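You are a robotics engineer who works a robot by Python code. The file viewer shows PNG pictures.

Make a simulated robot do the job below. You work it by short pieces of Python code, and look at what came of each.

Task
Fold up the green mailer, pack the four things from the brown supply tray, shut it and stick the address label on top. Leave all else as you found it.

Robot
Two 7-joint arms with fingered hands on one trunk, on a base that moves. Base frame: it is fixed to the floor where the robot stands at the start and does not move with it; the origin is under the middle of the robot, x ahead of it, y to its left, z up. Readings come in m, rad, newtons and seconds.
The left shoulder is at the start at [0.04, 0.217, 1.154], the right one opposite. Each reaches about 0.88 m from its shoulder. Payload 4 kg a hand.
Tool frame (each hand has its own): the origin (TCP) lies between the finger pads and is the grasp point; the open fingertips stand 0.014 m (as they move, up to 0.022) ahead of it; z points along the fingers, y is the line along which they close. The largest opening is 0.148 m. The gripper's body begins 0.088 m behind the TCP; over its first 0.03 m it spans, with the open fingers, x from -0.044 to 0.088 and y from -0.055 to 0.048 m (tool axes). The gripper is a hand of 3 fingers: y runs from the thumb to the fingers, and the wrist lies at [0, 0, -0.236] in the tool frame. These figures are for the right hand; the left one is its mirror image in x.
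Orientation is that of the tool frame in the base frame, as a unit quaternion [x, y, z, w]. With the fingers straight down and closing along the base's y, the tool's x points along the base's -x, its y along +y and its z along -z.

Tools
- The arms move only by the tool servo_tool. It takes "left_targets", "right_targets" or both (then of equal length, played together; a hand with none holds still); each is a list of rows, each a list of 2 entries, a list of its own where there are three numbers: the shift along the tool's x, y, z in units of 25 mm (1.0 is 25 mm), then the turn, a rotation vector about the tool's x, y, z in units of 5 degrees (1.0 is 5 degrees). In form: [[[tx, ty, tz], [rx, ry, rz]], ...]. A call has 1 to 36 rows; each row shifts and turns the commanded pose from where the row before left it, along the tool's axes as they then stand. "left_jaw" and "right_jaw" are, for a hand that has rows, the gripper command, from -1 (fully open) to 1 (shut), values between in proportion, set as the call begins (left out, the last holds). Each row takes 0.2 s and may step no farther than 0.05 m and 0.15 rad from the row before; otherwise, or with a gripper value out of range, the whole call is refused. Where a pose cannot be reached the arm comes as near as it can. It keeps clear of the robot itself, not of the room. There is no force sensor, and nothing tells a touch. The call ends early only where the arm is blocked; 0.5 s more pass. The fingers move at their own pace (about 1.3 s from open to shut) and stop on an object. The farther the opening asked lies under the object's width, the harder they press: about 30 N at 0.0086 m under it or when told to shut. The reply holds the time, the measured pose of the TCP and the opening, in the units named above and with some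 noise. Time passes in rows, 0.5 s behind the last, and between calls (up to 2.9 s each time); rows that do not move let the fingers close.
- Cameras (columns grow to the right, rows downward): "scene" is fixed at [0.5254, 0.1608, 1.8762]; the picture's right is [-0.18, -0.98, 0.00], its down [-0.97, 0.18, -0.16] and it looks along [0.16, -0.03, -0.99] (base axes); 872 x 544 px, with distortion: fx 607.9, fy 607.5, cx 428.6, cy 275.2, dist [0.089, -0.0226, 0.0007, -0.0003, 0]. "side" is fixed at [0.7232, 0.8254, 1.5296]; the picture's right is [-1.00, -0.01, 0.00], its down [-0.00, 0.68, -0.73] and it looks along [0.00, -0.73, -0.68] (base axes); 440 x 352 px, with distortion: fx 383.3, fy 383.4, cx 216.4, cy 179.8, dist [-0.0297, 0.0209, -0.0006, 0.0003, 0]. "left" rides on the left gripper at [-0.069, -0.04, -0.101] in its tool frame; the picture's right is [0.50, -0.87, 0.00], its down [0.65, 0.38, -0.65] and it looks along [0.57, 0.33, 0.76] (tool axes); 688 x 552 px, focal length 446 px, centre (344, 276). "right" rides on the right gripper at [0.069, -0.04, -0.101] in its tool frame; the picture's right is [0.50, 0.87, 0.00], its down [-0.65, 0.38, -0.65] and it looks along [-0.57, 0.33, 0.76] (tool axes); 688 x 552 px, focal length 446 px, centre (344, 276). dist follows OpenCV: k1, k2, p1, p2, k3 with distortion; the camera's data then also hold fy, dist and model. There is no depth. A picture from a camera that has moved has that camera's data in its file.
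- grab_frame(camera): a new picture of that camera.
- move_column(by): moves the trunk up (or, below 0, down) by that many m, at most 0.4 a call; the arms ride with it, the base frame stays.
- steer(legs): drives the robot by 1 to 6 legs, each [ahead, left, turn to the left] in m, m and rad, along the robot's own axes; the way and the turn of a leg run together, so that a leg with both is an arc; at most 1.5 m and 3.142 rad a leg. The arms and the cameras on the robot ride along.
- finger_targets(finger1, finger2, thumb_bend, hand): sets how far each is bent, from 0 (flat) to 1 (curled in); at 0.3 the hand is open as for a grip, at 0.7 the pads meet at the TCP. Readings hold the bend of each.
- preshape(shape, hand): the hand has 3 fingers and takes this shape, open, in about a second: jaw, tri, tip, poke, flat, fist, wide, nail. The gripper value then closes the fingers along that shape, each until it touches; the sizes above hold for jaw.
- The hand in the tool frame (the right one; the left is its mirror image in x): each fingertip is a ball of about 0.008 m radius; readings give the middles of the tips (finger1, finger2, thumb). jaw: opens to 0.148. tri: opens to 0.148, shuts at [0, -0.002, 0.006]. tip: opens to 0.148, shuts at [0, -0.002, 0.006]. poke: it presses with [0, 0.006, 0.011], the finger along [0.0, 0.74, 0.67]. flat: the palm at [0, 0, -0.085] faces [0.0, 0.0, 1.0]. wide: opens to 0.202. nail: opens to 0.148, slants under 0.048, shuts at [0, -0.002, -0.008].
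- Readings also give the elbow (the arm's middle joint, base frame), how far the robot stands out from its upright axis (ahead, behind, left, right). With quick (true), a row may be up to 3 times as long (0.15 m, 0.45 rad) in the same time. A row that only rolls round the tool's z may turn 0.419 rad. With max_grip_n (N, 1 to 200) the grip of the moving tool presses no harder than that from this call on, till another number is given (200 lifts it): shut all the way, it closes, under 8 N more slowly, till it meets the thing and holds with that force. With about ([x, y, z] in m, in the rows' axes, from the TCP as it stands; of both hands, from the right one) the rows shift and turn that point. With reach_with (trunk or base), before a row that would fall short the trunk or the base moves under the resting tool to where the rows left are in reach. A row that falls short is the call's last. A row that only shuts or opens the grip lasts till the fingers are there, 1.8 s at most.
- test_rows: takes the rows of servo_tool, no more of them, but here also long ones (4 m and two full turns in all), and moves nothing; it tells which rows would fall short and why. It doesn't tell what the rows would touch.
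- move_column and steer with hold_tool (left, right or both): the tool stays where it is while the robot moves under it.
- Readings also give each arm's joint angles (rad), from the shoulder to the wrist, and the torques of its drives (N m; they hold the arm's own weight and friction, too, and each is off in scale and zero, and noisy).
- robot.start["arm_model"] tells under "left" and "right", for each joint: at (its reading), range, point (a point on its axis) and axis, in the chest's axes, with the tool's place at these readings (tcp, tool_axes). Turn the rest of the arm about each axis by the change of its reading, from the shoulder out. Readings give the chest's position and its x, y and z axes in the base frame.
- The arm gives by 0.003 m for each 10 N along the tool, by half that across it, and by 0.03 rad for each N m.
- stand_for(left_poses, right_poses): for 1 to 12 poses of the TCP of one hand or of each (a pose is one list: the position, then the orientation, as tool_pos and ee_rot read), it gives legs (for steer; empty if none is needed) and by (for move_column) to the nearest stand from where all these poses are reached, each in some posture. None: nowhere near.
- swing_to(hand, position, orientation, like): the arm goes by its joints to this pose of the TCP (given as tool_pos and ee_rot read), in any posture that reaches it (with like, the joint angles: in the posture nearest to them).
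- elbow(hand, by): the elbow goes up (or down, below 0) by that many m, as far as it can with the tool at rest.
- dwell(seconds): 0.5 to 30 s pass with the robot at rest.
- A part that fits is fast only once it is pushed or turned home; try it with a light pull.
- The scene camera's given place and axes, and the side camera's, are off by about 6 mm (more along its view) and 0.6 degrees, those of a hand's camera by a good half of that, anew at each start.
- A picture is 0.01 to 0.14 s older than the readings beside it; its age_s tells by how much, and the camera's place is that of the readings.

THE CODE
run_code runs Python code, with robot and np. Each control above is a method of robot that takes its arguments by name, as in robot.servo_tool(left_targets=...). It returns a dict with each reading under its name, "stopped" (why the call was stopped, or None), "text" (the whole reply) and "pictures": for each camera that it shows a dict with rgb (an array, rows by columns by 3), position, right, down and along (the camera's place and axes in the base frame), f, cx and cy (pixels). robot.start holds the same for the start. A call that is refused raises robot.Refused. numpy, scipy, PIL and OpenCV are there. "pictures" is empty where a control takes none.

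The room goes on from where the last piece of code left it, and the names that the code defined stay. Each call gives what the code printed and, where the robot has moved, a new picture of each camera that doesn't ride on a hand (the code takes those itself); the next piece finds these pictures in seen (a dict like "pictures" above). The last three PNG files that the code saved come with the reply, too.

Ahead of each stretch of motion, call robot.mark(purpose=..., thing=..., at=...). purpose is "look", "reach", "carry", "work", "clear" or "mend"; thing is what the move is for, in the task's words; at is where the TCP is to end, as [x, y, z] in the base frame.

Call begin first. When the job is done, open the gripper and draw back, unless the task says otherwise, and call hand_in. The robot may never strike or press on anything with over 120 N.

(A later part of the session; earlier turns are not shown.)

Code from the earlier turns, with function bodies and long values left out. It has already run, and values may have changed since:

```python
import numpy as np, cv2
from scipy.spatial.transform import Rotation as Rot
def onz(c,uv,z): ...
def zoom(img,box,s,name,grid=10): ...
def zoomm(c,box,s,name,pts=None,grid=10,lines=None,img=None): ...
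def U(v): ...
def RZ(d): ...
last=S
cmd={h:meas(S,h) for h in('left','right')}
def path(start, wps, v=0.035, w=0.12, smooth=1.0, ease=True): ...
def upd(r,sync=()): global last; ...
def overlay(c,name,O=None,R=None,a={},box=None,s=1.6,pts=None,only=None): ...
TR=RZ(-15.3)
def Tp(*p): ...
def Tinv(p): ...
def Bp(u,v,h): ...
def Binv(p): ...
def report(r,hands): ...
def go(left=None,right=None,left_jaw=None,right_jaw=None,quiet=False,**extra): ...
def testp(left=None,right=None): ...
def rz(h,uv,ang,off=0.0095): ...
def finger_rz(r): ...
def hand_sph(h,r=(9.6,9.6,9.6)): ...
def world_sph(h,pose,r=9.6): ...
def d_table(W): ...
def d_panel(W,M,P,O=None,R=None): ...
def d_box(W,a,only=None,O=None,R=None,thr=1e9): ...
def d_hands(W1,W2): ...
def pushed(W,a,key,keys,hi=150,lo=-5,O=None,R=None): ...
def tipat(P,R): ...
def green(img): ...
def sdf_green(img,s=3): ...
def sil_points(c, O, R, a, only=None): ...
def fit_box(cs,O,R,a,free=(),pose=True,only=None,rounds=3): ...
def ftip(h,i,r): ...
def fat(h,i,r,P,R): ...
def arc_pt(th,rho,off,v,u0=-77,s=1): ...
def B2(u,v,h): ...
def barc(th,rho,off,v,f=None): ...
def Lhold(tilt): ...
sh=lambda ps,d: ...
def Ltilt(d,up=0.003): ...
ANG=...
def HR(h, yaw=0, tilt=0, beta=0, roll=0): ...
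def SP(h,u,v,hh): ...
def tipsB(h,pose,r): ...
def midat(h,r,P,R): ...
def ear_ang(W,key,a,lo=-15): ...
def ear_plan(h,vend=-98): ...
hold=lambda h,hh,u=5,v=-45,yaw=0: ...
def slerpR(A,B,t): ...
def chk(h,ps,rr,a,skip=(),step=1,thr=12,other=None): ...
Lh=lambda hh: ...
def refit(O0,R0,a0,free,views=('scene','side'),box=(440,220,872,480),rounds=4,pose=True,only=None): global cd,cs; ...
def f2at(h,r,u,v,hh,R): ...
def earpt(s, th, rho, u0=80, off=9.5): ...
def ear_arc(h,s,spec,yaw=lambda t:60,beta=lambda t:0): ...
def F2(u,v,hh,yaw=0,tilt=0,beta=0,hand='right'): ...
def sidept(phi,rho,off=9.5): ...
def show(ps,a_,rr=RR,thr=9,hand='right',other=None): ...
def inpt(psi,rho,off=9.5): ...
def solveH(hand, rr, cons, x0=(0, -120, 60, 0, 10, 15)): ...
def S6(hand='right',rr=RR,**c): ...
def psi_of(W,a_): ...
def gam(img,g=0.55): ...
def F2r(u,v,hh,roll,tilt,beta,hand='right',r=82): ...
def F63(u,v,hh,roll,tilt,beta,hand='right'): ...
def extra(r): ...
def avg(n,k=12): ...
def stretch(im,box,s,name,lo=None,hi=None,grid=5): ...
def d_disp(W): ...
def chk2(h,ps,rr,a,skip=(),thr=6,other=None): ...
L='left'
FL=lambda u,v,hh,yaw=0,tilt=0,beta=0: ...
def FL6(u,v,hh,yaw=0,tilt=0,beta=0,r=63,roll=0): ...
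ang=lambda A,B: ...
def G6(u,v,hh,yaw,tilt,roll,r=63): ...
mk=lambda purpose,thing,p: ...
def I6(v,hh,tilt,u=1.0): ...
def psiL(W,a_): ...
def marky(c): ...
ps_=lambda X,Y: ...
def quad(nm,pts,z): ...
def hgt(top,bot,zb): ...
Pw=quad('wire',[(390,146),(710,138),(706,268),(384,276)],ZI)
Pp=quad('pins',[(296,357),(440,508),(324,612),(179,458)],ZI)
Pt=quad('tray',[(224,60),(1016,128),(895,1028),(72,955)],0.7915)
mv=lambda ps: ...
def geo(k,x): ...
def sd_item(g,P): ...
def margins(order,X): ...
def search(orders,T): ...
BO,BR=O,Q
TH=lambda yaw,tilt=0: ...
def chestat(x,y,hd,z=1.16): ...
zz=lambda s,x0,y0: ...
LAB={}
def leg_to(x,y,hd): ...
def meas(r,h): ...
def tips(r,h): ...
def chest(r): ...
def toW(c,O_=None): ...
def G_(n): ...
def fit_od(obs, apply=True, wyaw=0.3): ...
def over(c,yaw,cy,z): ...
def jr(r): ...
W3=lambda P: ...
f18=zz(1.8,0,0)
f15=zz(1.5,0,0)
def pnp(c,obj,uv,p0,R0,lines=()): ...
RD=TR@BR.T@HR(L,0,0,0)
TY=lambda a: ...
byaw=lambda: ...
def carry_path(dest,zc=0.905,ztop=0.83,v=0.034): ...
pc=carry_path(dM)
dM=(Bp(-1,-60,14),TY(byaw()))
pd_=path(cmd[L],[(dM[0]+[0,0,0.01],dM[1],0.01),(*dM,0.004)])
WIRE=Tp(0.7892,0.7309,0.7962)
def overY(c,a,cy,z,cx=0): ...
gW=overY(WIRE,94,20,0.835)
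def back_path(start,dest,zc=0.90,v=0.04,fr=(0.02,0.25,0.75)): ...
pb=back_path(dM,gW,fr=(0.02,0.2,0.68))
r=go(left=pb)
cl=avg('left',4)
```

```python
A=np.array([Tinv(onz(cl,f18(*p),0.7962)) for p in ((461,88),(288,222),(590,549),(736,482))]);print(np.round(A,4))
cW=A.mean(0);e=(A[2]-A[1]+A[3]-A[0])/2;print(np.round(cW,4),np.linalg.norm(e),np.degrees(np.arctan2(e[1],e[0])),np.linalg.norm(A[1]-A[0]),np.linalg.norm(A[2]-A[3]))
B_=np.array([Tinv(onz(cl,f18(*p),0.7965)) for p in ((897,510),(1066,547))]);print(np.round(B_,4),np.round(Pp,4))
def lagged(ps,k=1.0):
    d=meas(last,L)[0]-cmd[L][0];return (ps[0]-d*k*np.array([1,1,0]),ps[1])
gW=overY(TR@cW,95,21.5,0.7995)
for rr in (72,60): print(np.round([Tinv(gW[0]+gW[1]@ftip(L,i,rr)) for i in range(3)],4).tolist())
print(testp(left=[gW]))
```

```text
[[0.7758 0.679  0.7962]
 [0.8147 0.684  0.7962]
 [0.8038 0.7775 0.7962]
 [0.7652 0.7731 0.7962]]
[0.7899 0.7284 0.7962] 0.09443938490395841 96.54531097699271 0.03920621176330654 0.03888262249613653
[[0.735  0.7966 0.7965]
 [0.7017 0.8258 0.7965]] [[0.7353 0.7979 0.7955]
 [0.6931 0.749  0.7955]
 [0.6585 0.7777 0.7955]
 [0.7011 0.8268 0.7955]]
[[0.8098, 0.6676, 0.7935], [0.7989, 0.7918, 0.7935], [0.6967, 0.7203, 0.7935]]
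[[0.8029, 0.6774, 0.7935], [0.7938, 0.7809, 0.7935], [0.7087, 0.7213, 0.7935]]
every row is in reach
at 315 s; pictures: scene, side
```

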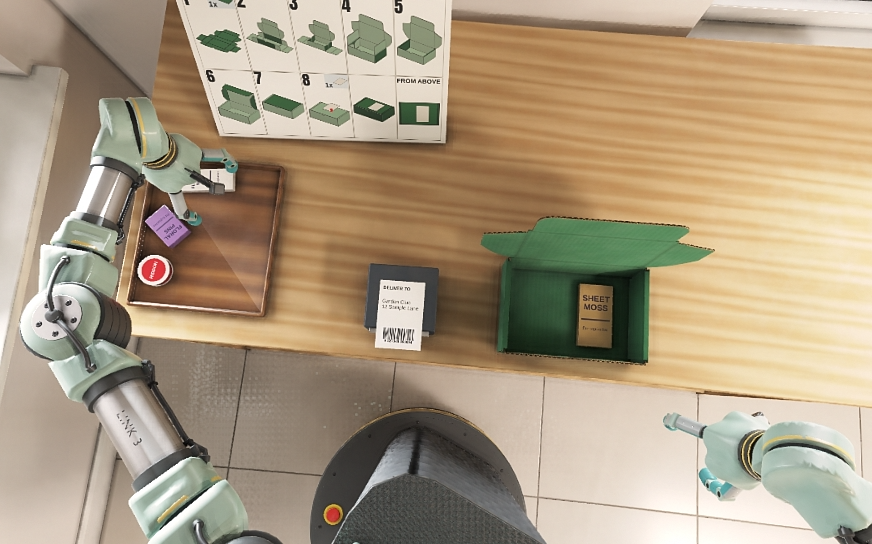

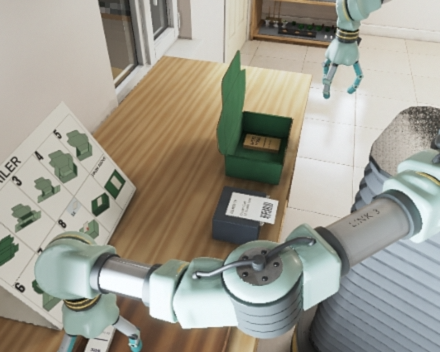

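```python
gW=overY(Tp(0.7899,0.7290,0.7962),95,21.5,0.8005);gc=lagged(gW,0.7)
r=go(left=path(cmd[L],[(gc[0]+[0,0,0.016],gc[1],0.008),(*gc,0.005)]),left_jaw=jr(70));T_=tips(r,L)@TR;print(np.round(T_,4).tolist(),np.round(Tinv(meas(r,L)[0]-gW[0])*1000,1))
dz=meas(r,L)[0][2]
if 0.7975<dz<0.803:
    gc=(gc[0]-[0,0,max(0,dz-0.8)],gc[1])
    r=go(left=[gc]*7,left_jaw=1,max_grip_n=10);print(np.round(tips(r,L)@TR,4).tolist(),r['left_bend'],r['left_fingertips'],r['time'])
cl=G_('left');zoom(cl['rgb'],(0,0,688,552),1.5,'a.png',grid=20)
```

```text
TEXT ["left joints allow a turn about the tool's z of: [5.76, -0.175]"]
left T [0.7677 0.7283 0.8002] lag mm(T) [ 1.8  2.2 -0.3] deg [-0.2  0.1  0. ] w 0.1236 q [ 1.11  1.24 -1.32  0.93 -2.05  1.59  2.85]
[[0.8081, 0.672, 0.7941], [0.7972, 0.7908, 0.7939], [0.6981, 0.7221, 0.7949]] [-0.8  1.2 -0.3]
TEXT ["left joints allow a turn about the tool's z of: [5.76, -0.175]"]
left T [0.7671 0.729  0.7997] lag mm(T) [ 1.3  2.8 -0.6] deg [ 0.   0.  -0.1] w 0.0927 q [ 1.11  1.24 -1.32  0.94 -2.05  1.59  2.86]
[[0.7951, 0.6813, 0.7936], [0.7904, 0.7873, 0.7923], [0.72, 0.7249, 0.7944]] [0.45, 0.41, 0.49] [[-0.0499, 0.0238, 0.0061], [0.0561, 0.0282, 0.0074], [0.0, -0.0473, 0.0053]] 322.8
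at 323 s; pictures: scene, side, a.png
```

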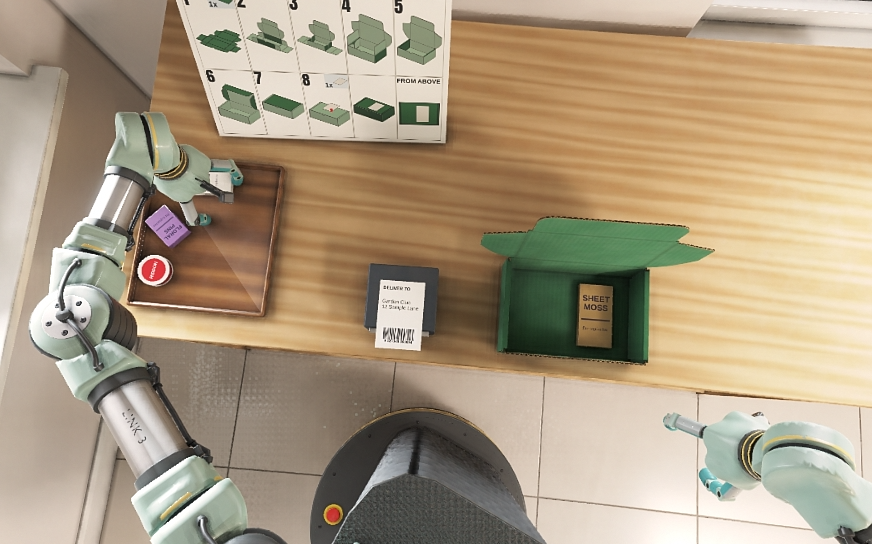

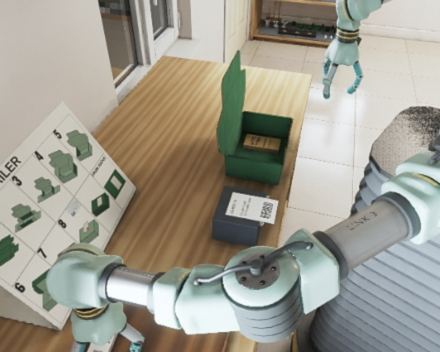

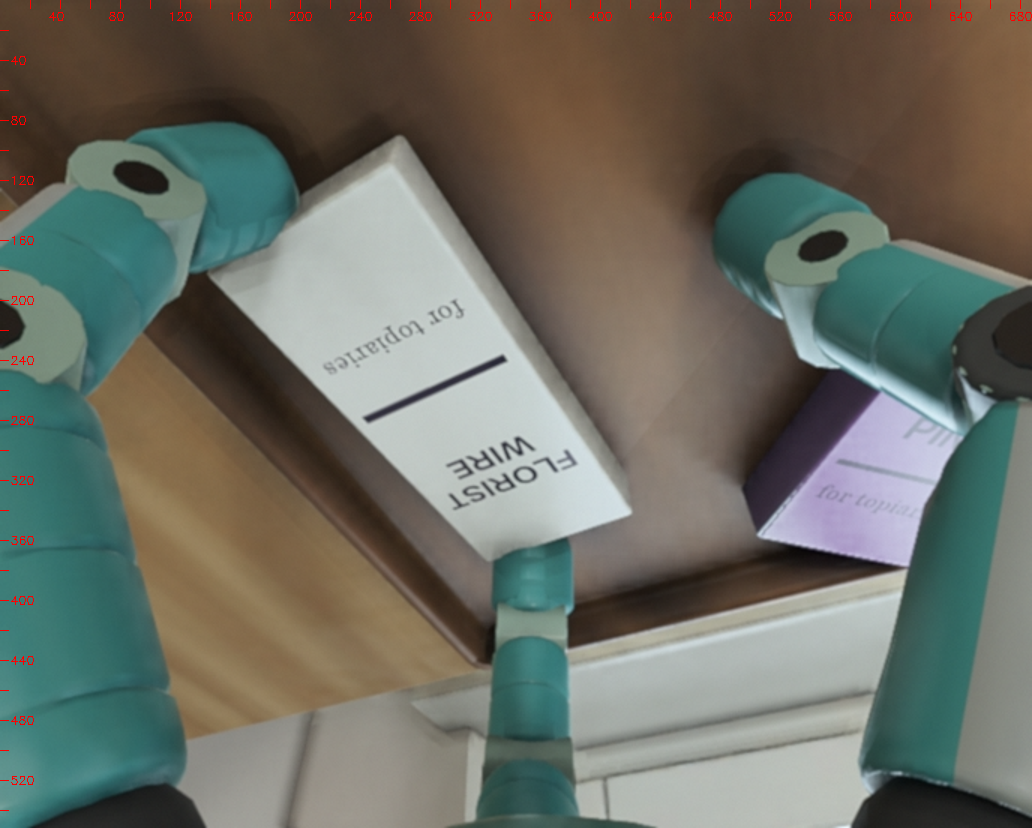

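```python
r=robot.grab_frame(camera='left');print([k for k in r.keys()]);print(r.get('left_bend'),r.get('left_fingertips'),r.get('time'))
zoom(r['pictures']['left']['rgb'],(0,0,688,552),1.2,'a.png',grid=20)
```

```text
['stopped', 'text', 'taken', 'pictures']
None None None
at 325 s; pictures: a.png
```

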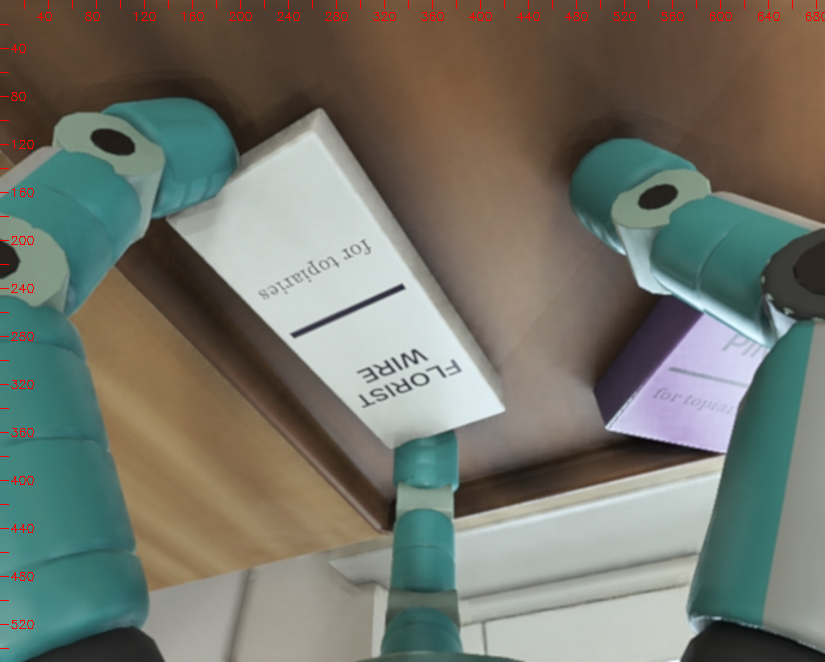

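```python
mk('carry','florist wire',Bp(0,-26,29))
gc=(gc[0]+[0,0,0.003],gc[1])
r=go(left=[gc]);print(r['left_bend'],r['left_fingertips'])
r=upd(robot.finger_targets(thumb_bend=0.70,hand='left'));print(extra(r),r['left_bend'],r['left_fingertips'],r['left_grip_width']);report(r,[L])
cl=G_('left');zoom(cl['rgb'],(0,0,688,552),1.5,'a.png',grid=20)
```

```text
TEXT ["left joints allow a turn about the tool's z of: [5.76, -0.175]"]
left T [0.7667 0.7266 0.8024] lag mm(T) [ 0.9  0.4 -0.9] deg [-0.1  0.2  0. ] w 0.0926 q [ 1.11  1.24 -1.32  0.94 -2.05  1.6   2.85]
[0.45, 0.41, 0.49] [[-0.0499, 0.0238, 0.0061], [0.0558, 0.0275, 0.0073], [0.0, -0.0473, 0.0053]]
[] [0.45, 0.41, 0.61] [[-0.0499, 0.0238, 0.0061], [0.0558, 0.0275, 0.0073], [0.0, -0.0362, 0.0109]] 0.0624
left T [0.7673 0.7271 0.8038] lag mm(T) [1.5 0.9 0.5] deg [-0.2  0.4  0. ] w 0.0624 q [ 1.12  1.24 -1.32  0.94 -2.06  1.61  2.85]
at 327 s; pictures: scene, side, a.png
```

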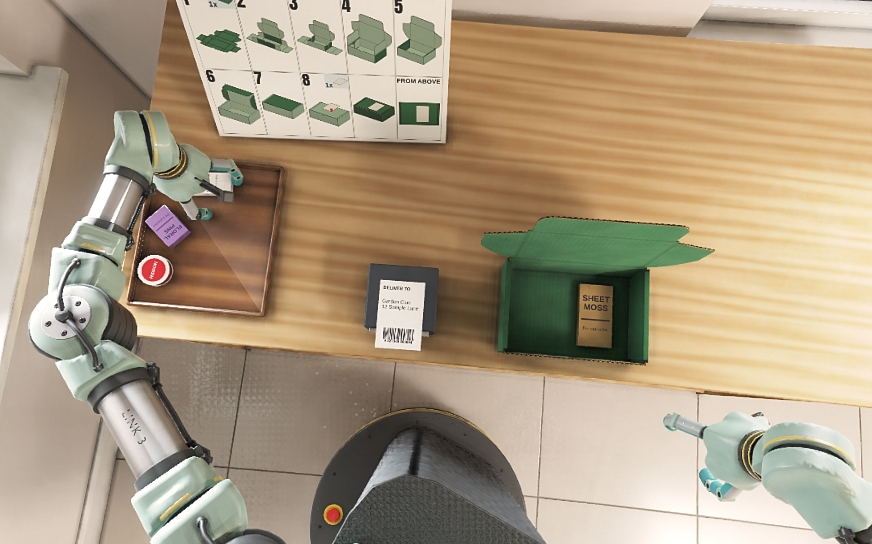

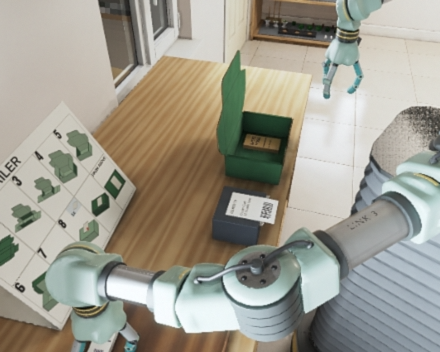

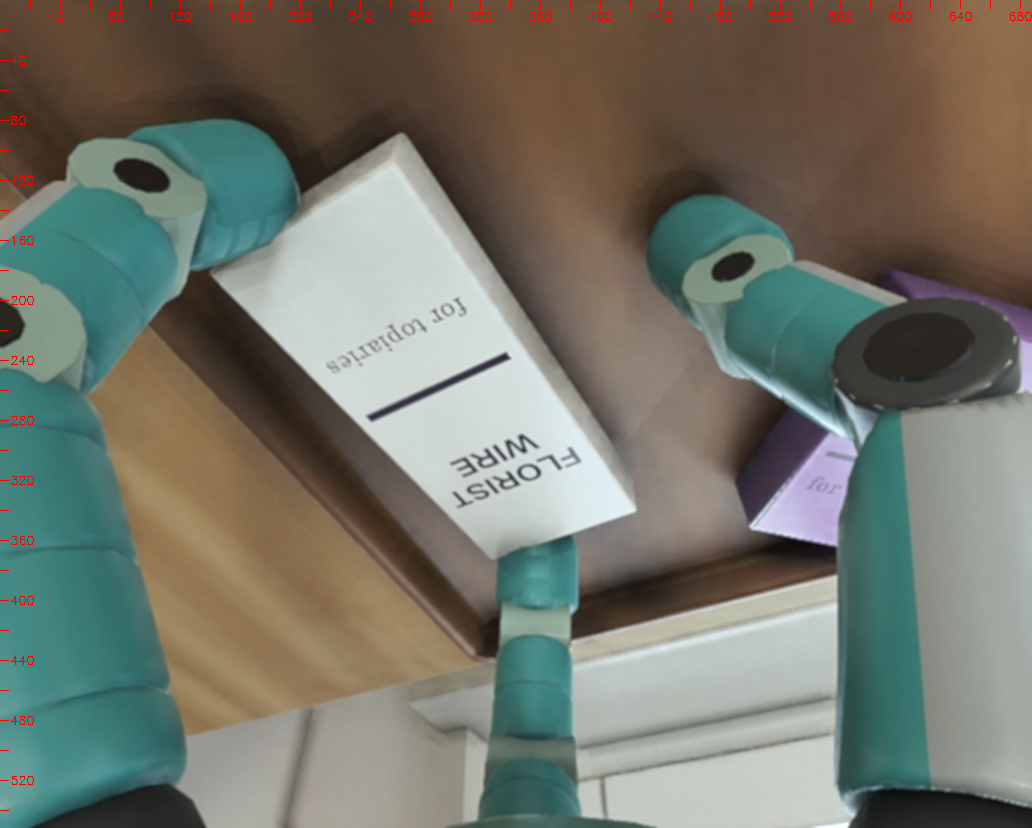

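```python
gl=(gc[0]+[0,0,0.02],gc[1])
r=go(left=path(cmd[L],[gl],0.006));print(r['left_bend'],r['left_fingertips'])
cl=G_('left');zoom(cl['rgb'],(0,0,688,552),1.5,'a.png',grid=20)
```

```text
TEXT ["left joints allow a turn about the tool's z of: [5.76, -0.175]"]
left T [0.7677 0.7283 0.8226] lag mm(T) [ 1.8  2.2 -0.7] deg [-0.1  0.1  0. ] w 0.0626 q [ 1.16  1.26 -1.32  0.97 -2.09  1.66  2.84]
[0.45, 0.41, 0.62] [[-0.0499, 0.0238, 0.0061], [0.0558, 0.0275, 0.0073], [0.0002, -0.036, 0.0118]]
at 329 s; pictures: scene, side, a.png
```

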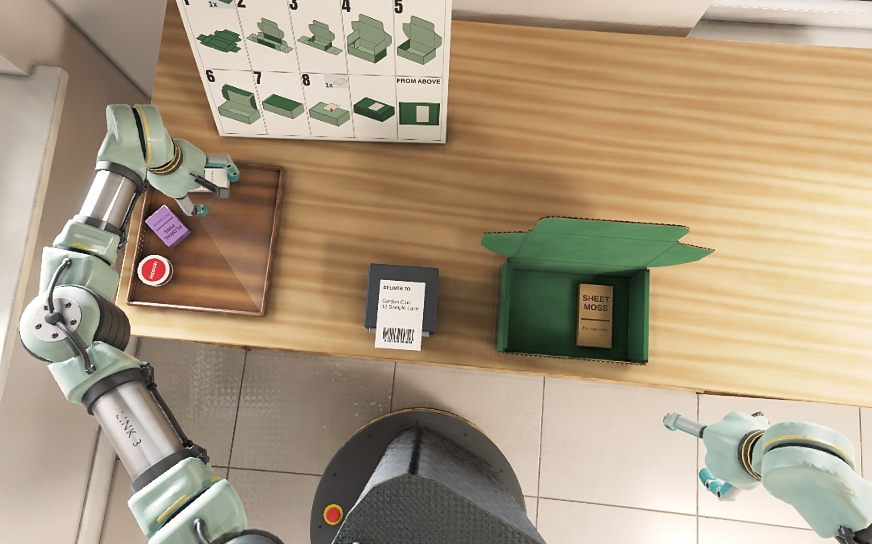

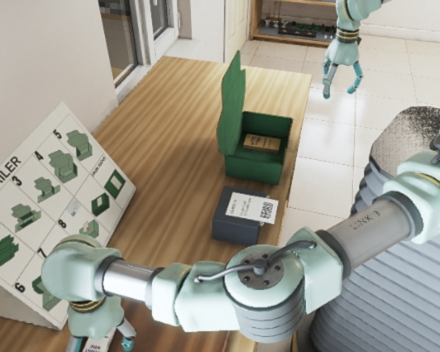

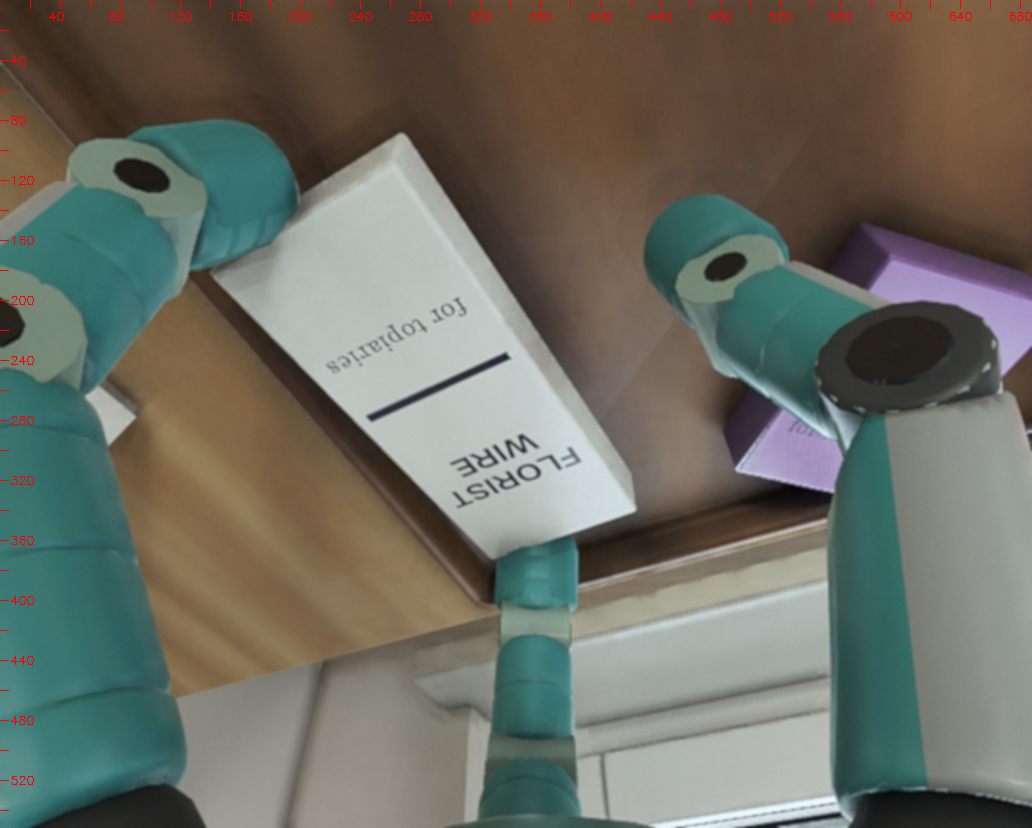

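```python
hx,hy=19.6,47.2
pW,RW=pnp(cl,[(-hx,-hy,0),(hx,-hy,0),(hx,hy,0),(-hx,hy,0)],np.array([f15(390,163),f15(211,273),f15(494,559),f15(636,511)]),meas(last,L)[0]+Tp(0.022,0,-0.004),TR)
p_,R_=meas(last,L);inW=R_.T@(pW-p_);print(np.round(inW*1000,1),np.round((tips(last,L)-pW)@RW*1000,1))
cs=G_('scene');print([np.round(Binv(onz(cs,uv,0.794)),0).tolist() for uv in((581,284),(615,287),(611,348),(576,345))])
yawW=np.degrees(Rot.from_matrix(TR.T@RW).as_rotvec()[2])-95   # item heading minus hand heading
RWd=TY(byaw()+(-90-yawW));print(byaw()+(-90-yawW))
dW=(Bp(0,-45,13+12.5)-RWd@inW,RWd);print(np.round(Binv(dW[0]),1))
def carry_path(dest,zc=0.905,ztop=0.83,v=0.034,fr=(0.05,0.35,0.8),lift=0.018):
    p,R=cmd[L];pT=Tinv(p);dT=Tinv(dest[0]);S=lambda s:slerpR(R,dest[1],s)
    return path(cmd[L],([(p+[0,0,lift],R,0.008)] if lift else [])+[(Tp(pT[0]-0.015,pT[1]-0.025,0.86),S(fr[0]),0.02),(Tp((pT[0]+0.6)/2-0.01,0.53,zc),S(fr[1]),v),(Tp(0.596,0.33,zc),S(fr[2]),v),(Tp(0.597,dT[1]+0.045,zc),dest[1],v),(Tp(dT[0],dT[1],zc-0.02),dest[1],0.02),(Tp(dT[0],dT[1],ztop),dest[1],0.018)],v,0.12,smooth=1.5)
pc=carry_path((dW[0]+Tp(-0.002,-0.001,0),dW[1]),ztop=dW[0][2]+0.02,fr=(0.07,0.5,0.88),lift=0,v=0.03);chk2(L,pc,(58,62,30),ANG,thr=8);print(len(pc),testp(left=pc))
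```

```text
T [0.7844 0.7308 0.8176] rot(T) deg [-0.3  1.9  5.1] res [-0.  -0.2  0.1  0.2 -0.2 -0.1  0.1  0.1]
[ 1.  16.9  4.9] [[  6.9 -50.9  -1.1]
 [ 10.8  54.8  -1.8]
 [-52.6  -0.7  -8.6]]
[[52.0, -23.0, 13.0], [51.0, -83.0, 13.0], [-57.0, -78.0, 13.0], [-57.0, -18.0, 13.0]]
0.591738019614014
[ -1.  -28.1  30.4]
dispenser 33
32 every row is in reach
at 329 s; pictures: scene, side
```

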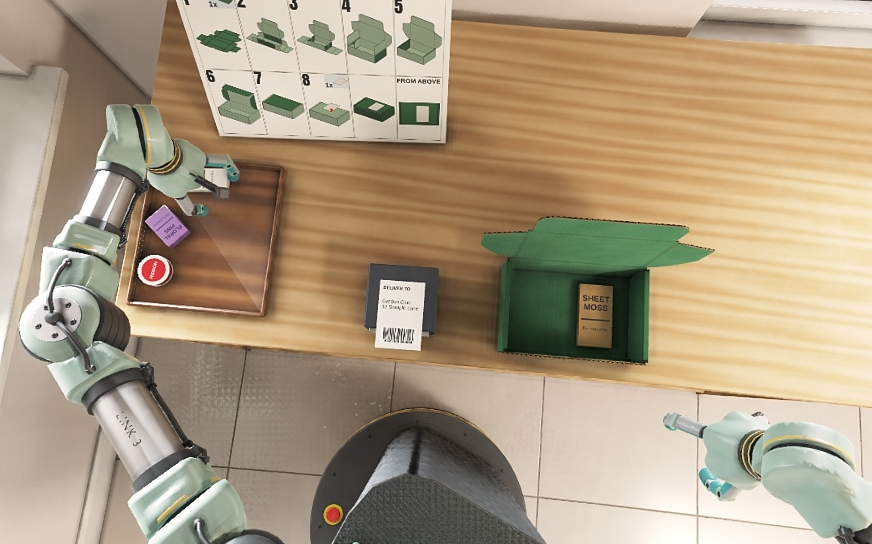

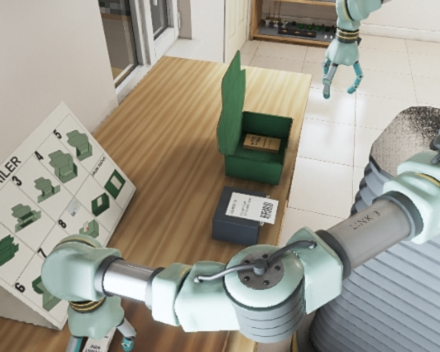

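```python
dW=(Bp(0,-47,13+12.5)-RWd@inW,RWd)
pc=carry_path((dW[0]+Tp(-0.001,-0.001,0),dW[1]),ztop=dW[0][2]+0.016,fr=(0.07,0.5,0.88),lift=0,v=0.03)
mk('carry','florist wire',dW[0])
r=go(left=pc);print(r['left_bend'],np.round(Binv(tips(r,L))).tolist())
cl=G_('left');overlay({**cl,'rgb':gam(cl['rgb'],.75)},'a.png',a=ANG,s=1.6,only=['floor','iR','F','B','rR'])
```

```text
TEXT ["left joints allow a turn about the tool's z of: [5.585, -0.698]"]
left T [0.6061 0.0314 0.83  ] lag mm(T) [3.5 2.2 2.6] deg [-0.5  0.2 -0.1] w 0.0626 q [ 1.37  0.04 -1.5   1.13 -2.37  1.86  2.5 ]
[0.45, 0.41, 0.62] [[-48.0, -53.0, 43.0], [57.0, -57.0, 42.0], [2.0, 7.0, 37.0]]
at 336 s; pictures: scene, side, a.png
```

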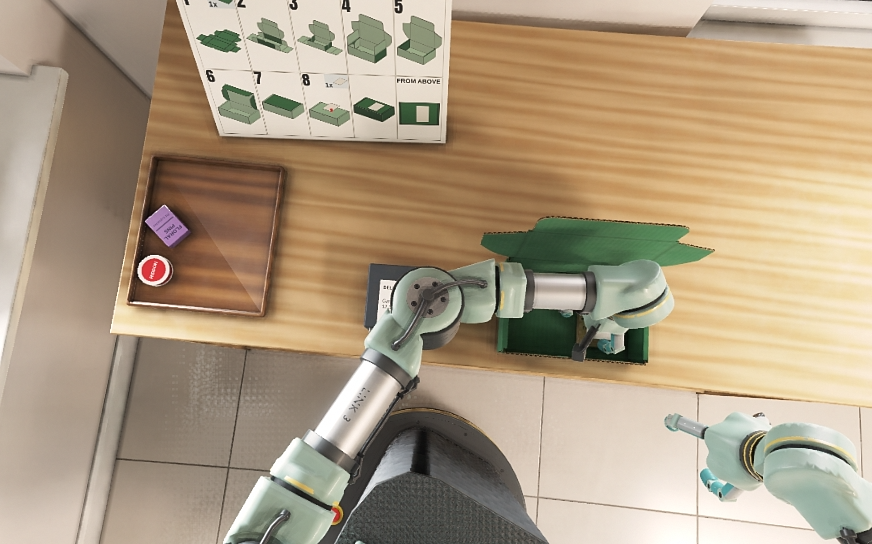

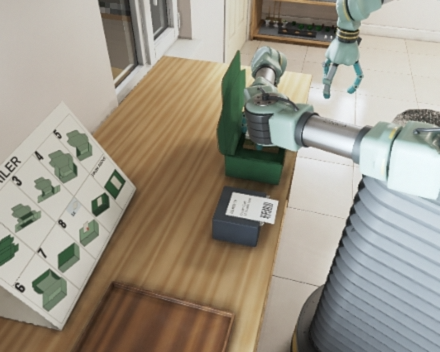

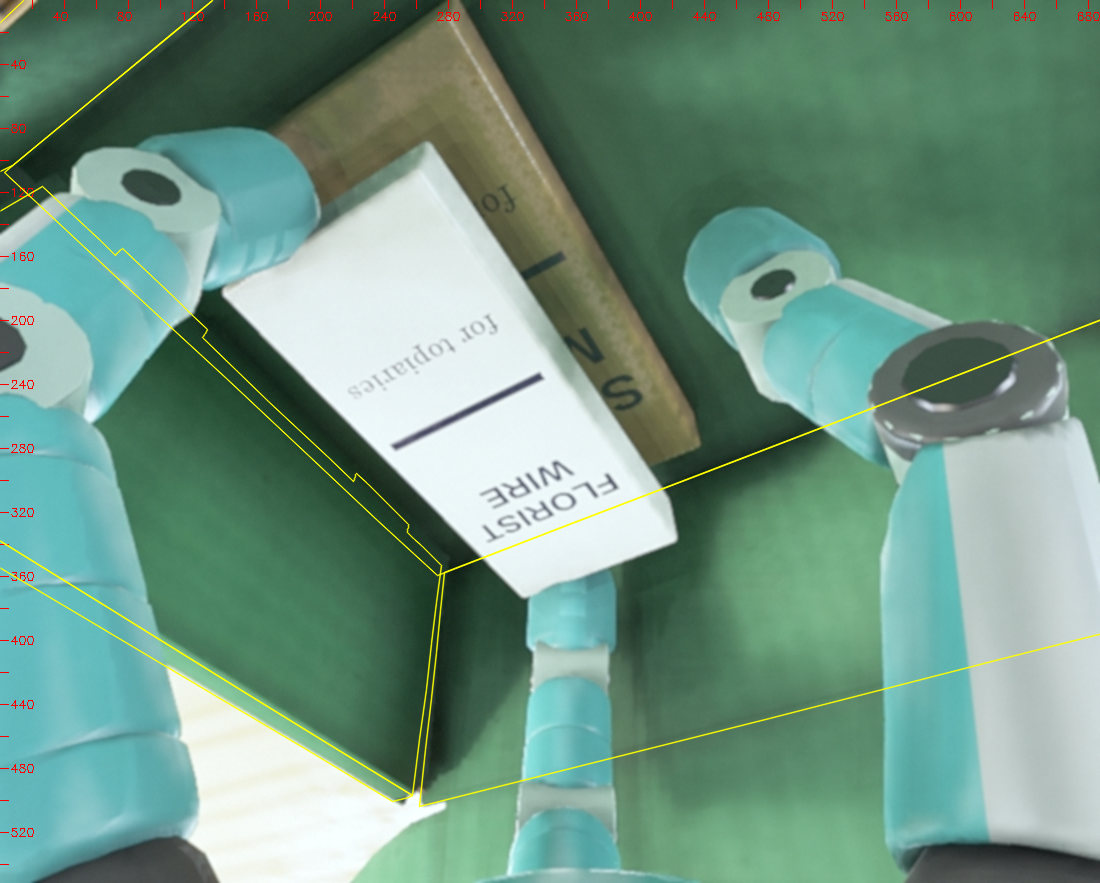

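```python
d_=meas(last,L)[0]-cmd[L][0];dWc=(dW[0]-d_*[0.6,0.6,1]-[0,0,0.0005],dW[1])
r=go(left=path(cmd[L],[dWc],0.005));print(np.round(Binv(meas(r,L)[0]),1))
PINS=Tp(0.697,0.7872,0.7965)
gP=overY(PINS,49,-11,0.832)
mk('clear','florist wire',dWc[0]+[0,0,0.08])
r=go(left=[dWc]*2,left_jaw=jr(68),quiet=True);print(r['left_bend'])
pb=back_path(dWc,gP,fr=(0.02,0.25,0.8));print(len(pb),testp(left=pb));chk2(L,pb[1:],68,ANG,thr=4)
mk('reach','floral pins',overY(PINS,49,-11,0.80)[0])
r=go(left=pb[:8],quiet=True);r=go(left=pb[8:],left_jaw=jr(48));print(r['left_bend'])
cl=avg('left',4);cl['rgb']=cl['rgb'].astype(np.uint8)
zoomm(cl,(0,0,688,552),1.8,'a.png',grid=20,lines=[np.array(W3(list(P)+[P[0]])) for P in (Pp,Pt)])
```

```text
TEXT ["left joints allow a turn about the tool's z of: [5.585, -0.698]"]
left T [0.6037 0.0281 0.8101] lag mm(T) [ 2.3 -0.8  1.7] deg [-0.6  0.1 -0.1] w 0.0628 q [ 1.34  0.03 -1.5   1.11 -2.38  1.83  2.5 ]
[ -0.8 -32.3  29.1]
TEXT ["left joints allow a turn about the tool's z of: [5.585, -0.698]"]
[0.31, 0.32, 0.36]
29 every row is in reach
dispenser 25
TEXT ["left joints allow a turn about the tool's z of: [5.76, -0.698]"]
TEXT ["left joints allow a turn about the tool's z of: [5.061, -0.873]"]
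left T [0.7073 0.7806 0.8288] lag mm(T) [ 2.   0.6 -3.2] deg [-0.5  0.1 -0.2] w 0.0803 q [ 1.11  1.49 -1.36  1.18 -1.97  1.58  2.05]
[0.48, 0.48, 0.48]
at 347 s; pictures: scene, side, a.png
```

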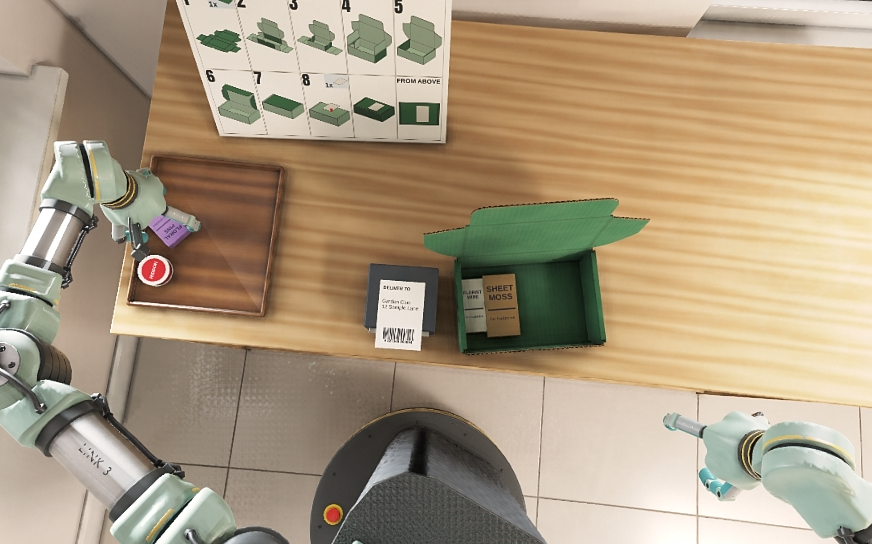

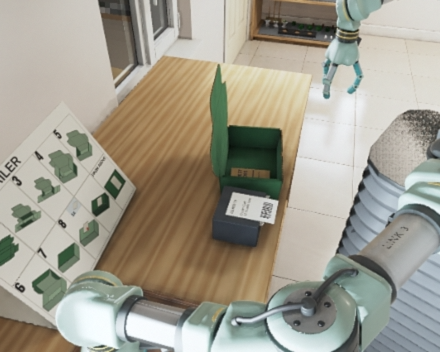

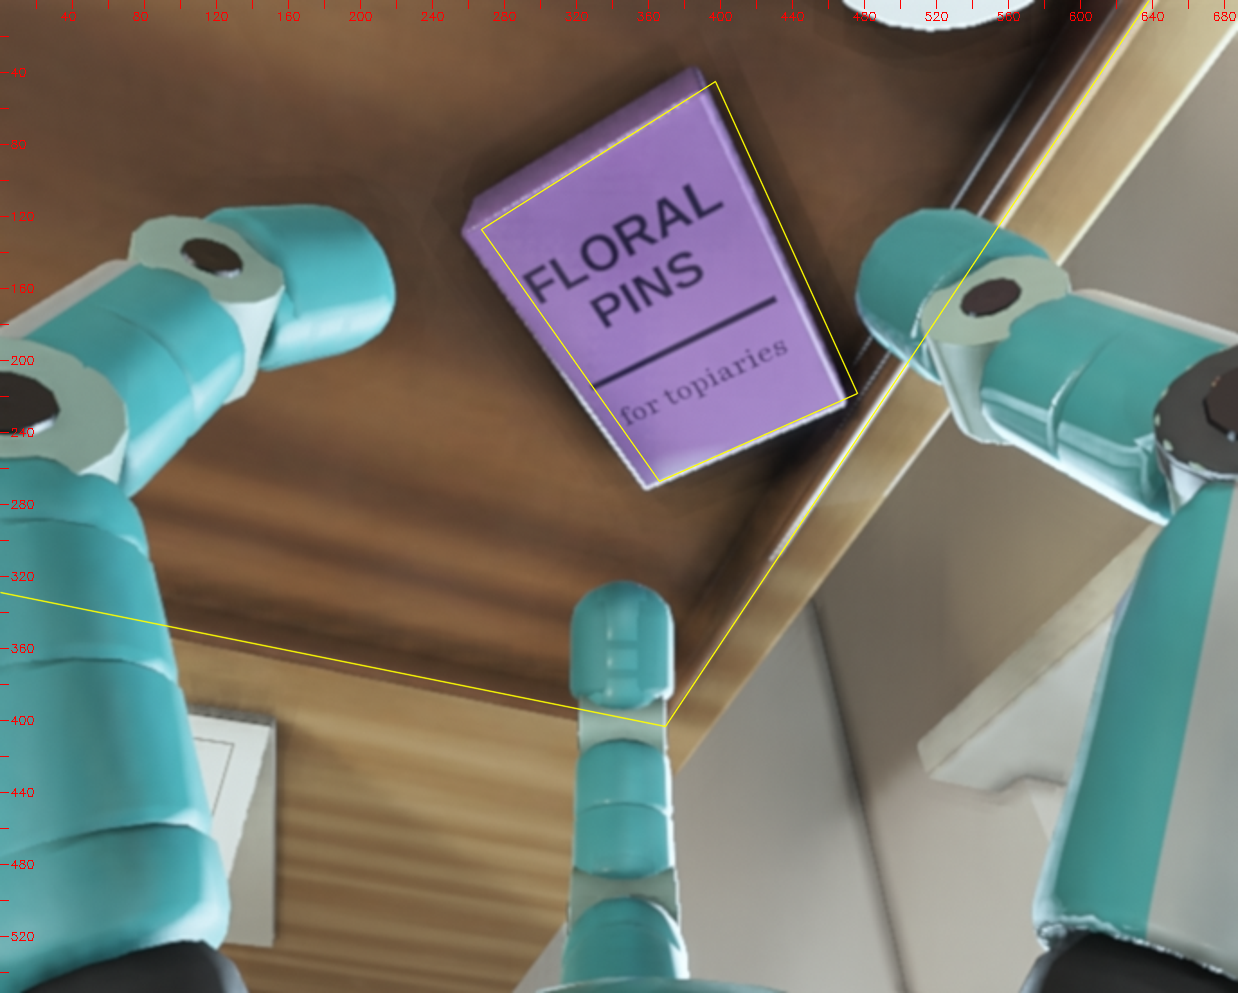

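```python
O,Q,a=refit(Tp(0.607,0.135,0.781),TR@RZ(8),ANG,('F','B','lid','wL','wR','T'),box=(350,180,680,380),rounds=5)
csa=avg('scene',12);csa['rgb']=gam(csa['rgb'].astype(np.uint8),.7)
zoomm(csa,(355,235,625,365),4.8,'b.png',grid=20,pts=list(LAB.values()))
cda=avg('side',12);cda['rgb']=gam(cda['rgb'].astype(np.uint8),.7)
overlay(cda,'c.png',O,Q,a,box=(190,50,310,260),s=5,pts=list(LAB.values()))
cr=G_('right');overlay({**cr,'rgb':gam(cr['rgb'],.8)},'a.png',O,Q,a,s=1.7)
```

```text
fit: inliers 0.66 pose [0.6105 0.1381 0.781 ] 9.13 {'F': 88.2, 'B': 83.5, 'lid': 0.7, 'wL': 0.5, 'wR': 1.2, 'T': 1.5}
at 347 s; pictures: b.png, c.png, a.png
```

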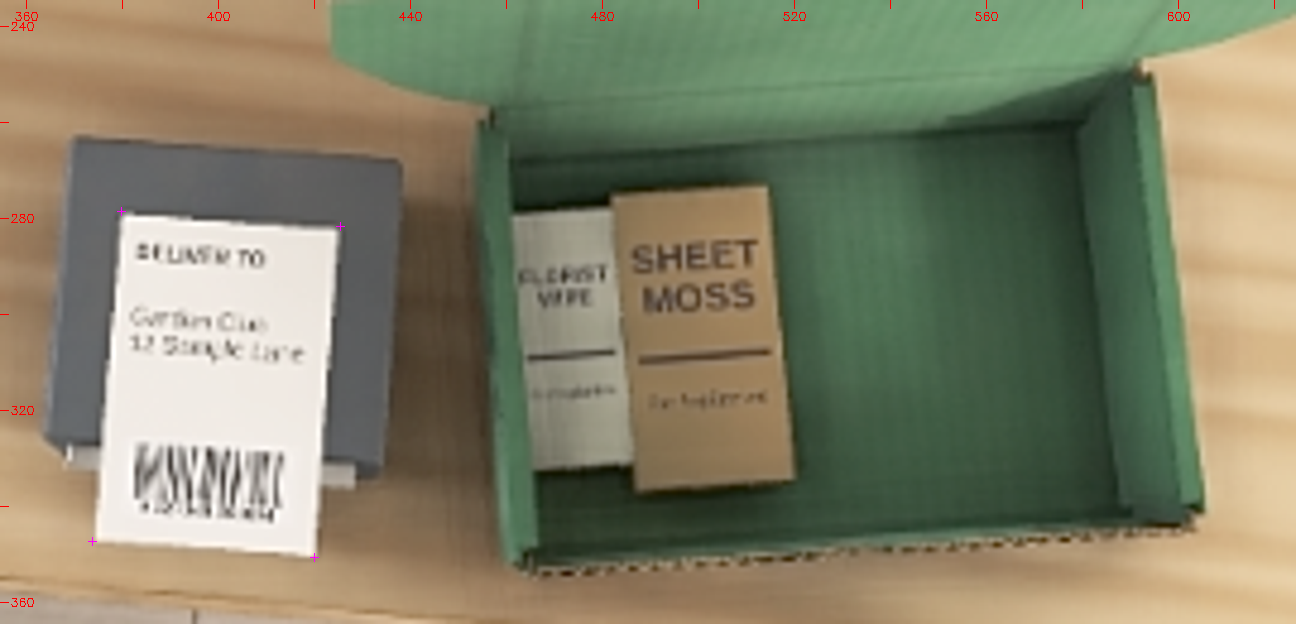

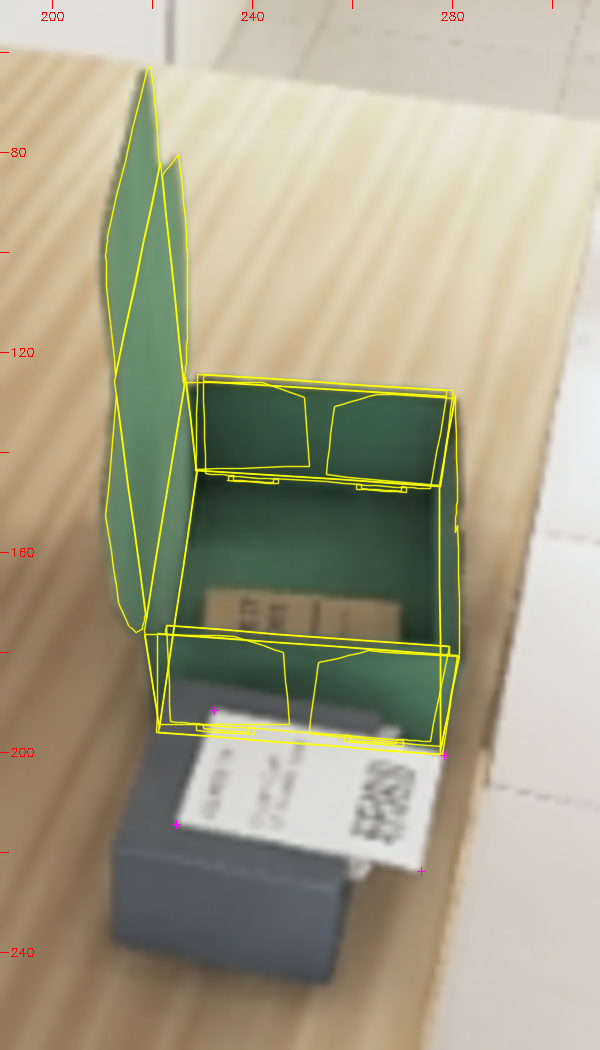

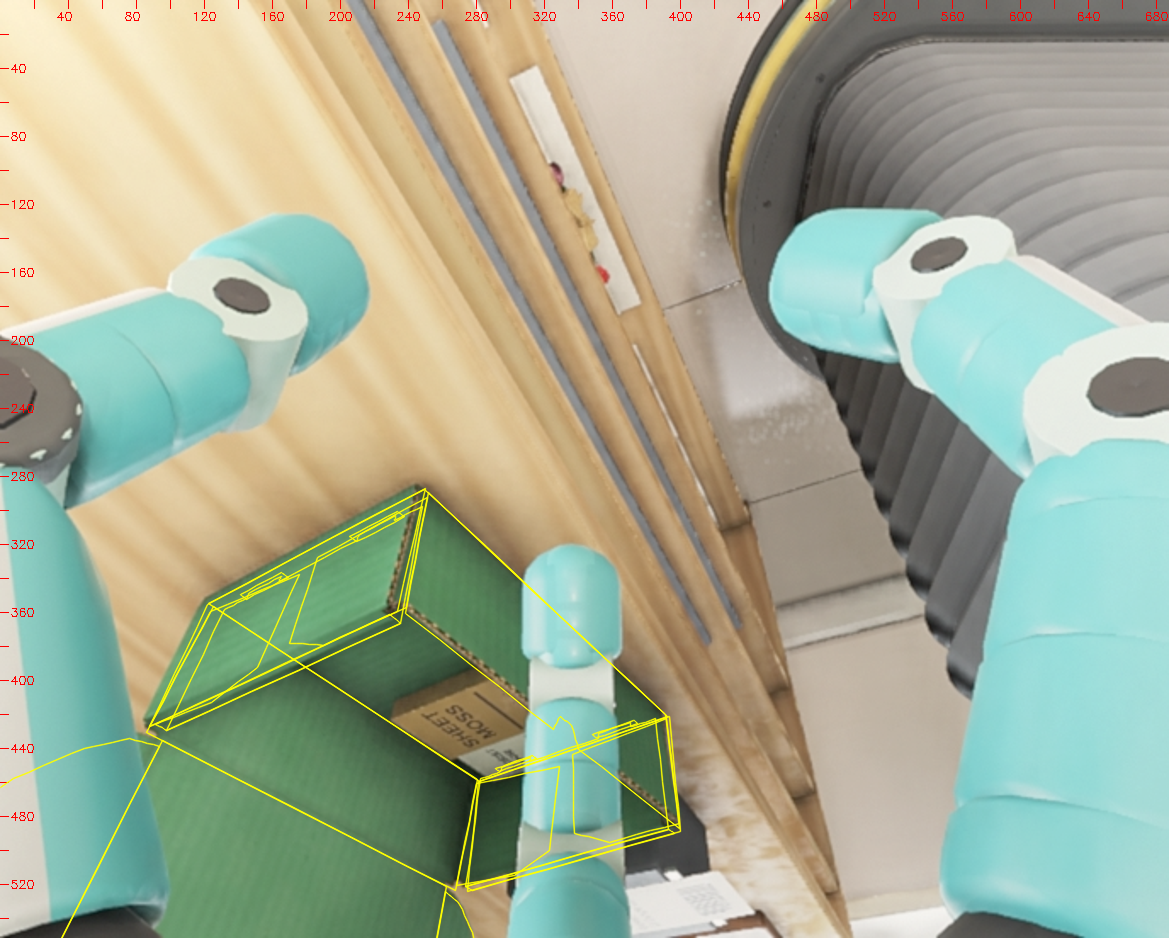

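```python
BO,BR=O,Q;ANG.update(a)
f48=zz(4.8,355,235)
print('moss',[np.round(Binv(onz(csa,f48(*p),0.794))[:2]).tolist() for p in((613,196),(768,185),(796,478),(636,491))])
print('wire',[np.round(Binv(onz(csa,f48(*p),0.7935))[:2]).tolist() for p in((513,216),(612,209),(632,462),(535,470))])
A=np.array([Tinv(onz(cl,f18(*p),0.7965)) for p in ((462,233),(700,84),(847,405),(646,490))]);print(np.round(A,4))
cP=A.mean(0);e=(A[2]-A[1]+A[3]-A[0])/2;print(np.round(cP,4),np.linalg.norm(e),np.degrees(np.arctan2(e[1],e[0])),np.linalg.norm(A[1]-A[0]))
gP=overY(TR@cP,float(np.degrees(np.arctan2(e[1],e[0]))),-11,0.8008);gc=lagged(gP,0.7)
print(np.round([Tinv(gP[0]+gP[1]@ftip(L,i,48)) for i in range(3)],4).tolist())
r=go(left=path(cmd[L],[(gc[0]+[0,0,0.016],gc[1],0.008),(*gc,0.005)]));T_=tips(r,L)@TR;print(np.round(T_,4).tolist(),np.round(Tinv(meas(r,L)[0]-gP[0])*1000,1))
dz=meas(r,L)[0][2]
if 0.798<dz<0.803:
    r=go(left=[gc]*3,left_jaw=1,max_grip_n=9);print(np.round(tips(r,L)@TR,4).tolist(),r['left_bend'],r['left_fingertips'],r['time'])
cl=G_('left');zoom(cl['rgb'],(0,0,688,552),1.5,'a.png',grid=20)
```

```text
moss [[58.0, 69.0], [58.0, 10.0], [-52.0, 10.0], [-53.0, 70.0]]
wire [[53.0, 106.0], [53.0, 69.0], [-42.0, 70.0], [-42.0, 106.0]]
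[[0.6943 0.7461 0.7965]
 [0.6594 0.7755 0.7965]
 [0.7037 0.8257 0.7965]
 [0.7376 0.7956 0.7965]]
[0.6987 0.7857 0.7965] 0.06638065572555692 48.702908904756754 0.04559829940570285
[[0.6976, 0.7314, 0.7948], [0.7525, 0.7938, 0.7948], [0.6709, 0.8101, 0.7948]]
TEXT ["left joints allow a turn about the tool's z of: [5.061, -0.873]"]
left T [0.7079 0.7795 0.7995] lag mm(T) [ 2.3  1.4 -1.3] deg [-0.2  0.   0.3] w 0.0803 q [ 1.09  1.46 -1.43  1.14 -1.89  1.46  2.08]
[[0.698, 0.7323, 0.794], [0.7528, 0.7958, 0.7943], [0.6722, 0.8106, 0.7935]] [ 0.9  1.  -1.3]
TEXT ["left joints allow a turn about the tool's z of: [5.061, -0.873]"]
left T [0.7082 0.7795 0.7999] lag mm(T) [ 2.6  1.4 -0.9] deg [-0.2  0.   0.2] w 0.0605 q [ 1.09  1.46 -1.43  1.14 -1.89  1.46  2.08]
[[0.7003, 0.7403, 0.7937], [0.7395, 0.791, 0.7942], [0.6788, 0.8056, 0.7937]] [0.53, 0.56, 0.53] [[-0.0347, 0.0197, 0.0063], [0.0293, 0.016, 0.0056], [0.0004, -0.0393, 0.0061]] 351.3
at 351 s; pictures: scene, side, a.png
```

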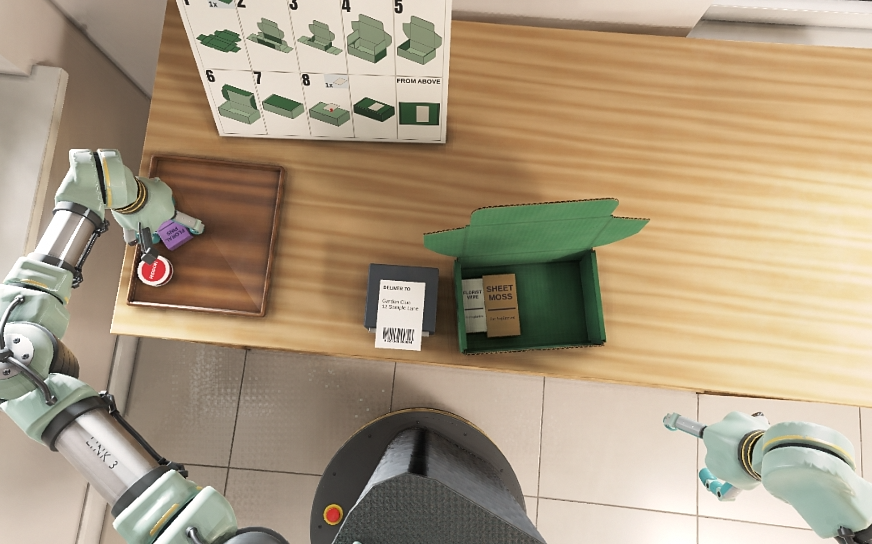

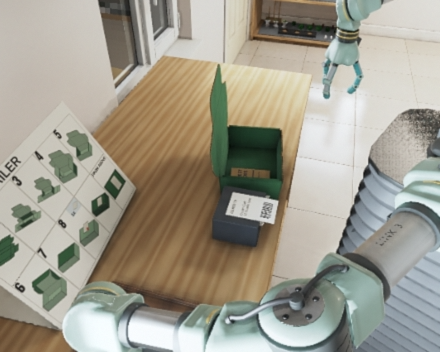

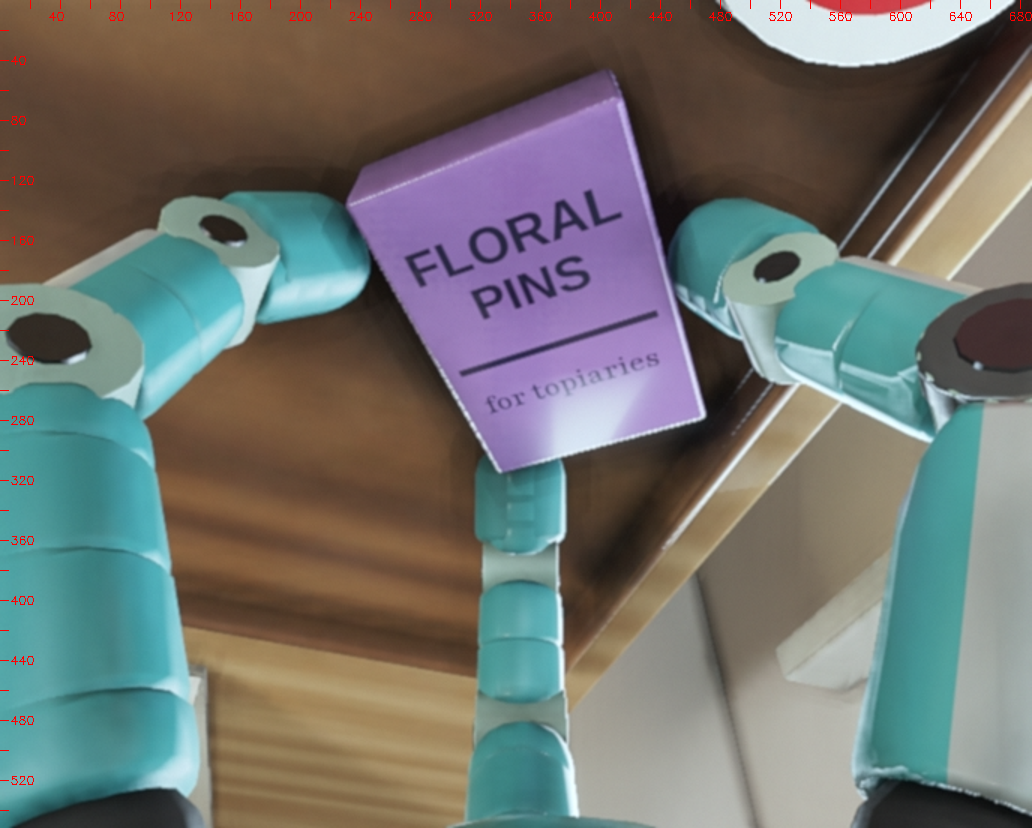

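```python
c0=G_('left');zoom(c0['rgb'],(100,0,560,400),1.5,'b.png',grid=20)
mk('carry','floral pins',Bp(0,-58,16))
gl=(gc[0]+[0,0,0.02],gc[1])
r=go(left=path(cmd[L],[gl],0.007));print(r['left_bend'],r['left_fingertips'])
cl=G_('left');zoom(cl['rgb'],(0,0,688,552),1.5,'a.png',grid=20)
```

```text
TEXT ["left joints allow a turn about the tool's z of: [5.061, -0.873]"]
left T [0.7065 0.78   0.8175] lag mm(T) [ 0.9  2.  -3.3] deg [-0.4  0.   0.2] w 0.0502 q [ 1.12  1.48 -1.42  1.17 -1.93  1.53  2.07]
[0.53, 0.67, 0.53] [[-0.0347, 0.0197, 0.0063], [0.012, 0.0071, 0.0056], [0.0004, -0.0393, 0.0061]]
at 353 s; pictures: scene, side, b.png, a.png
```

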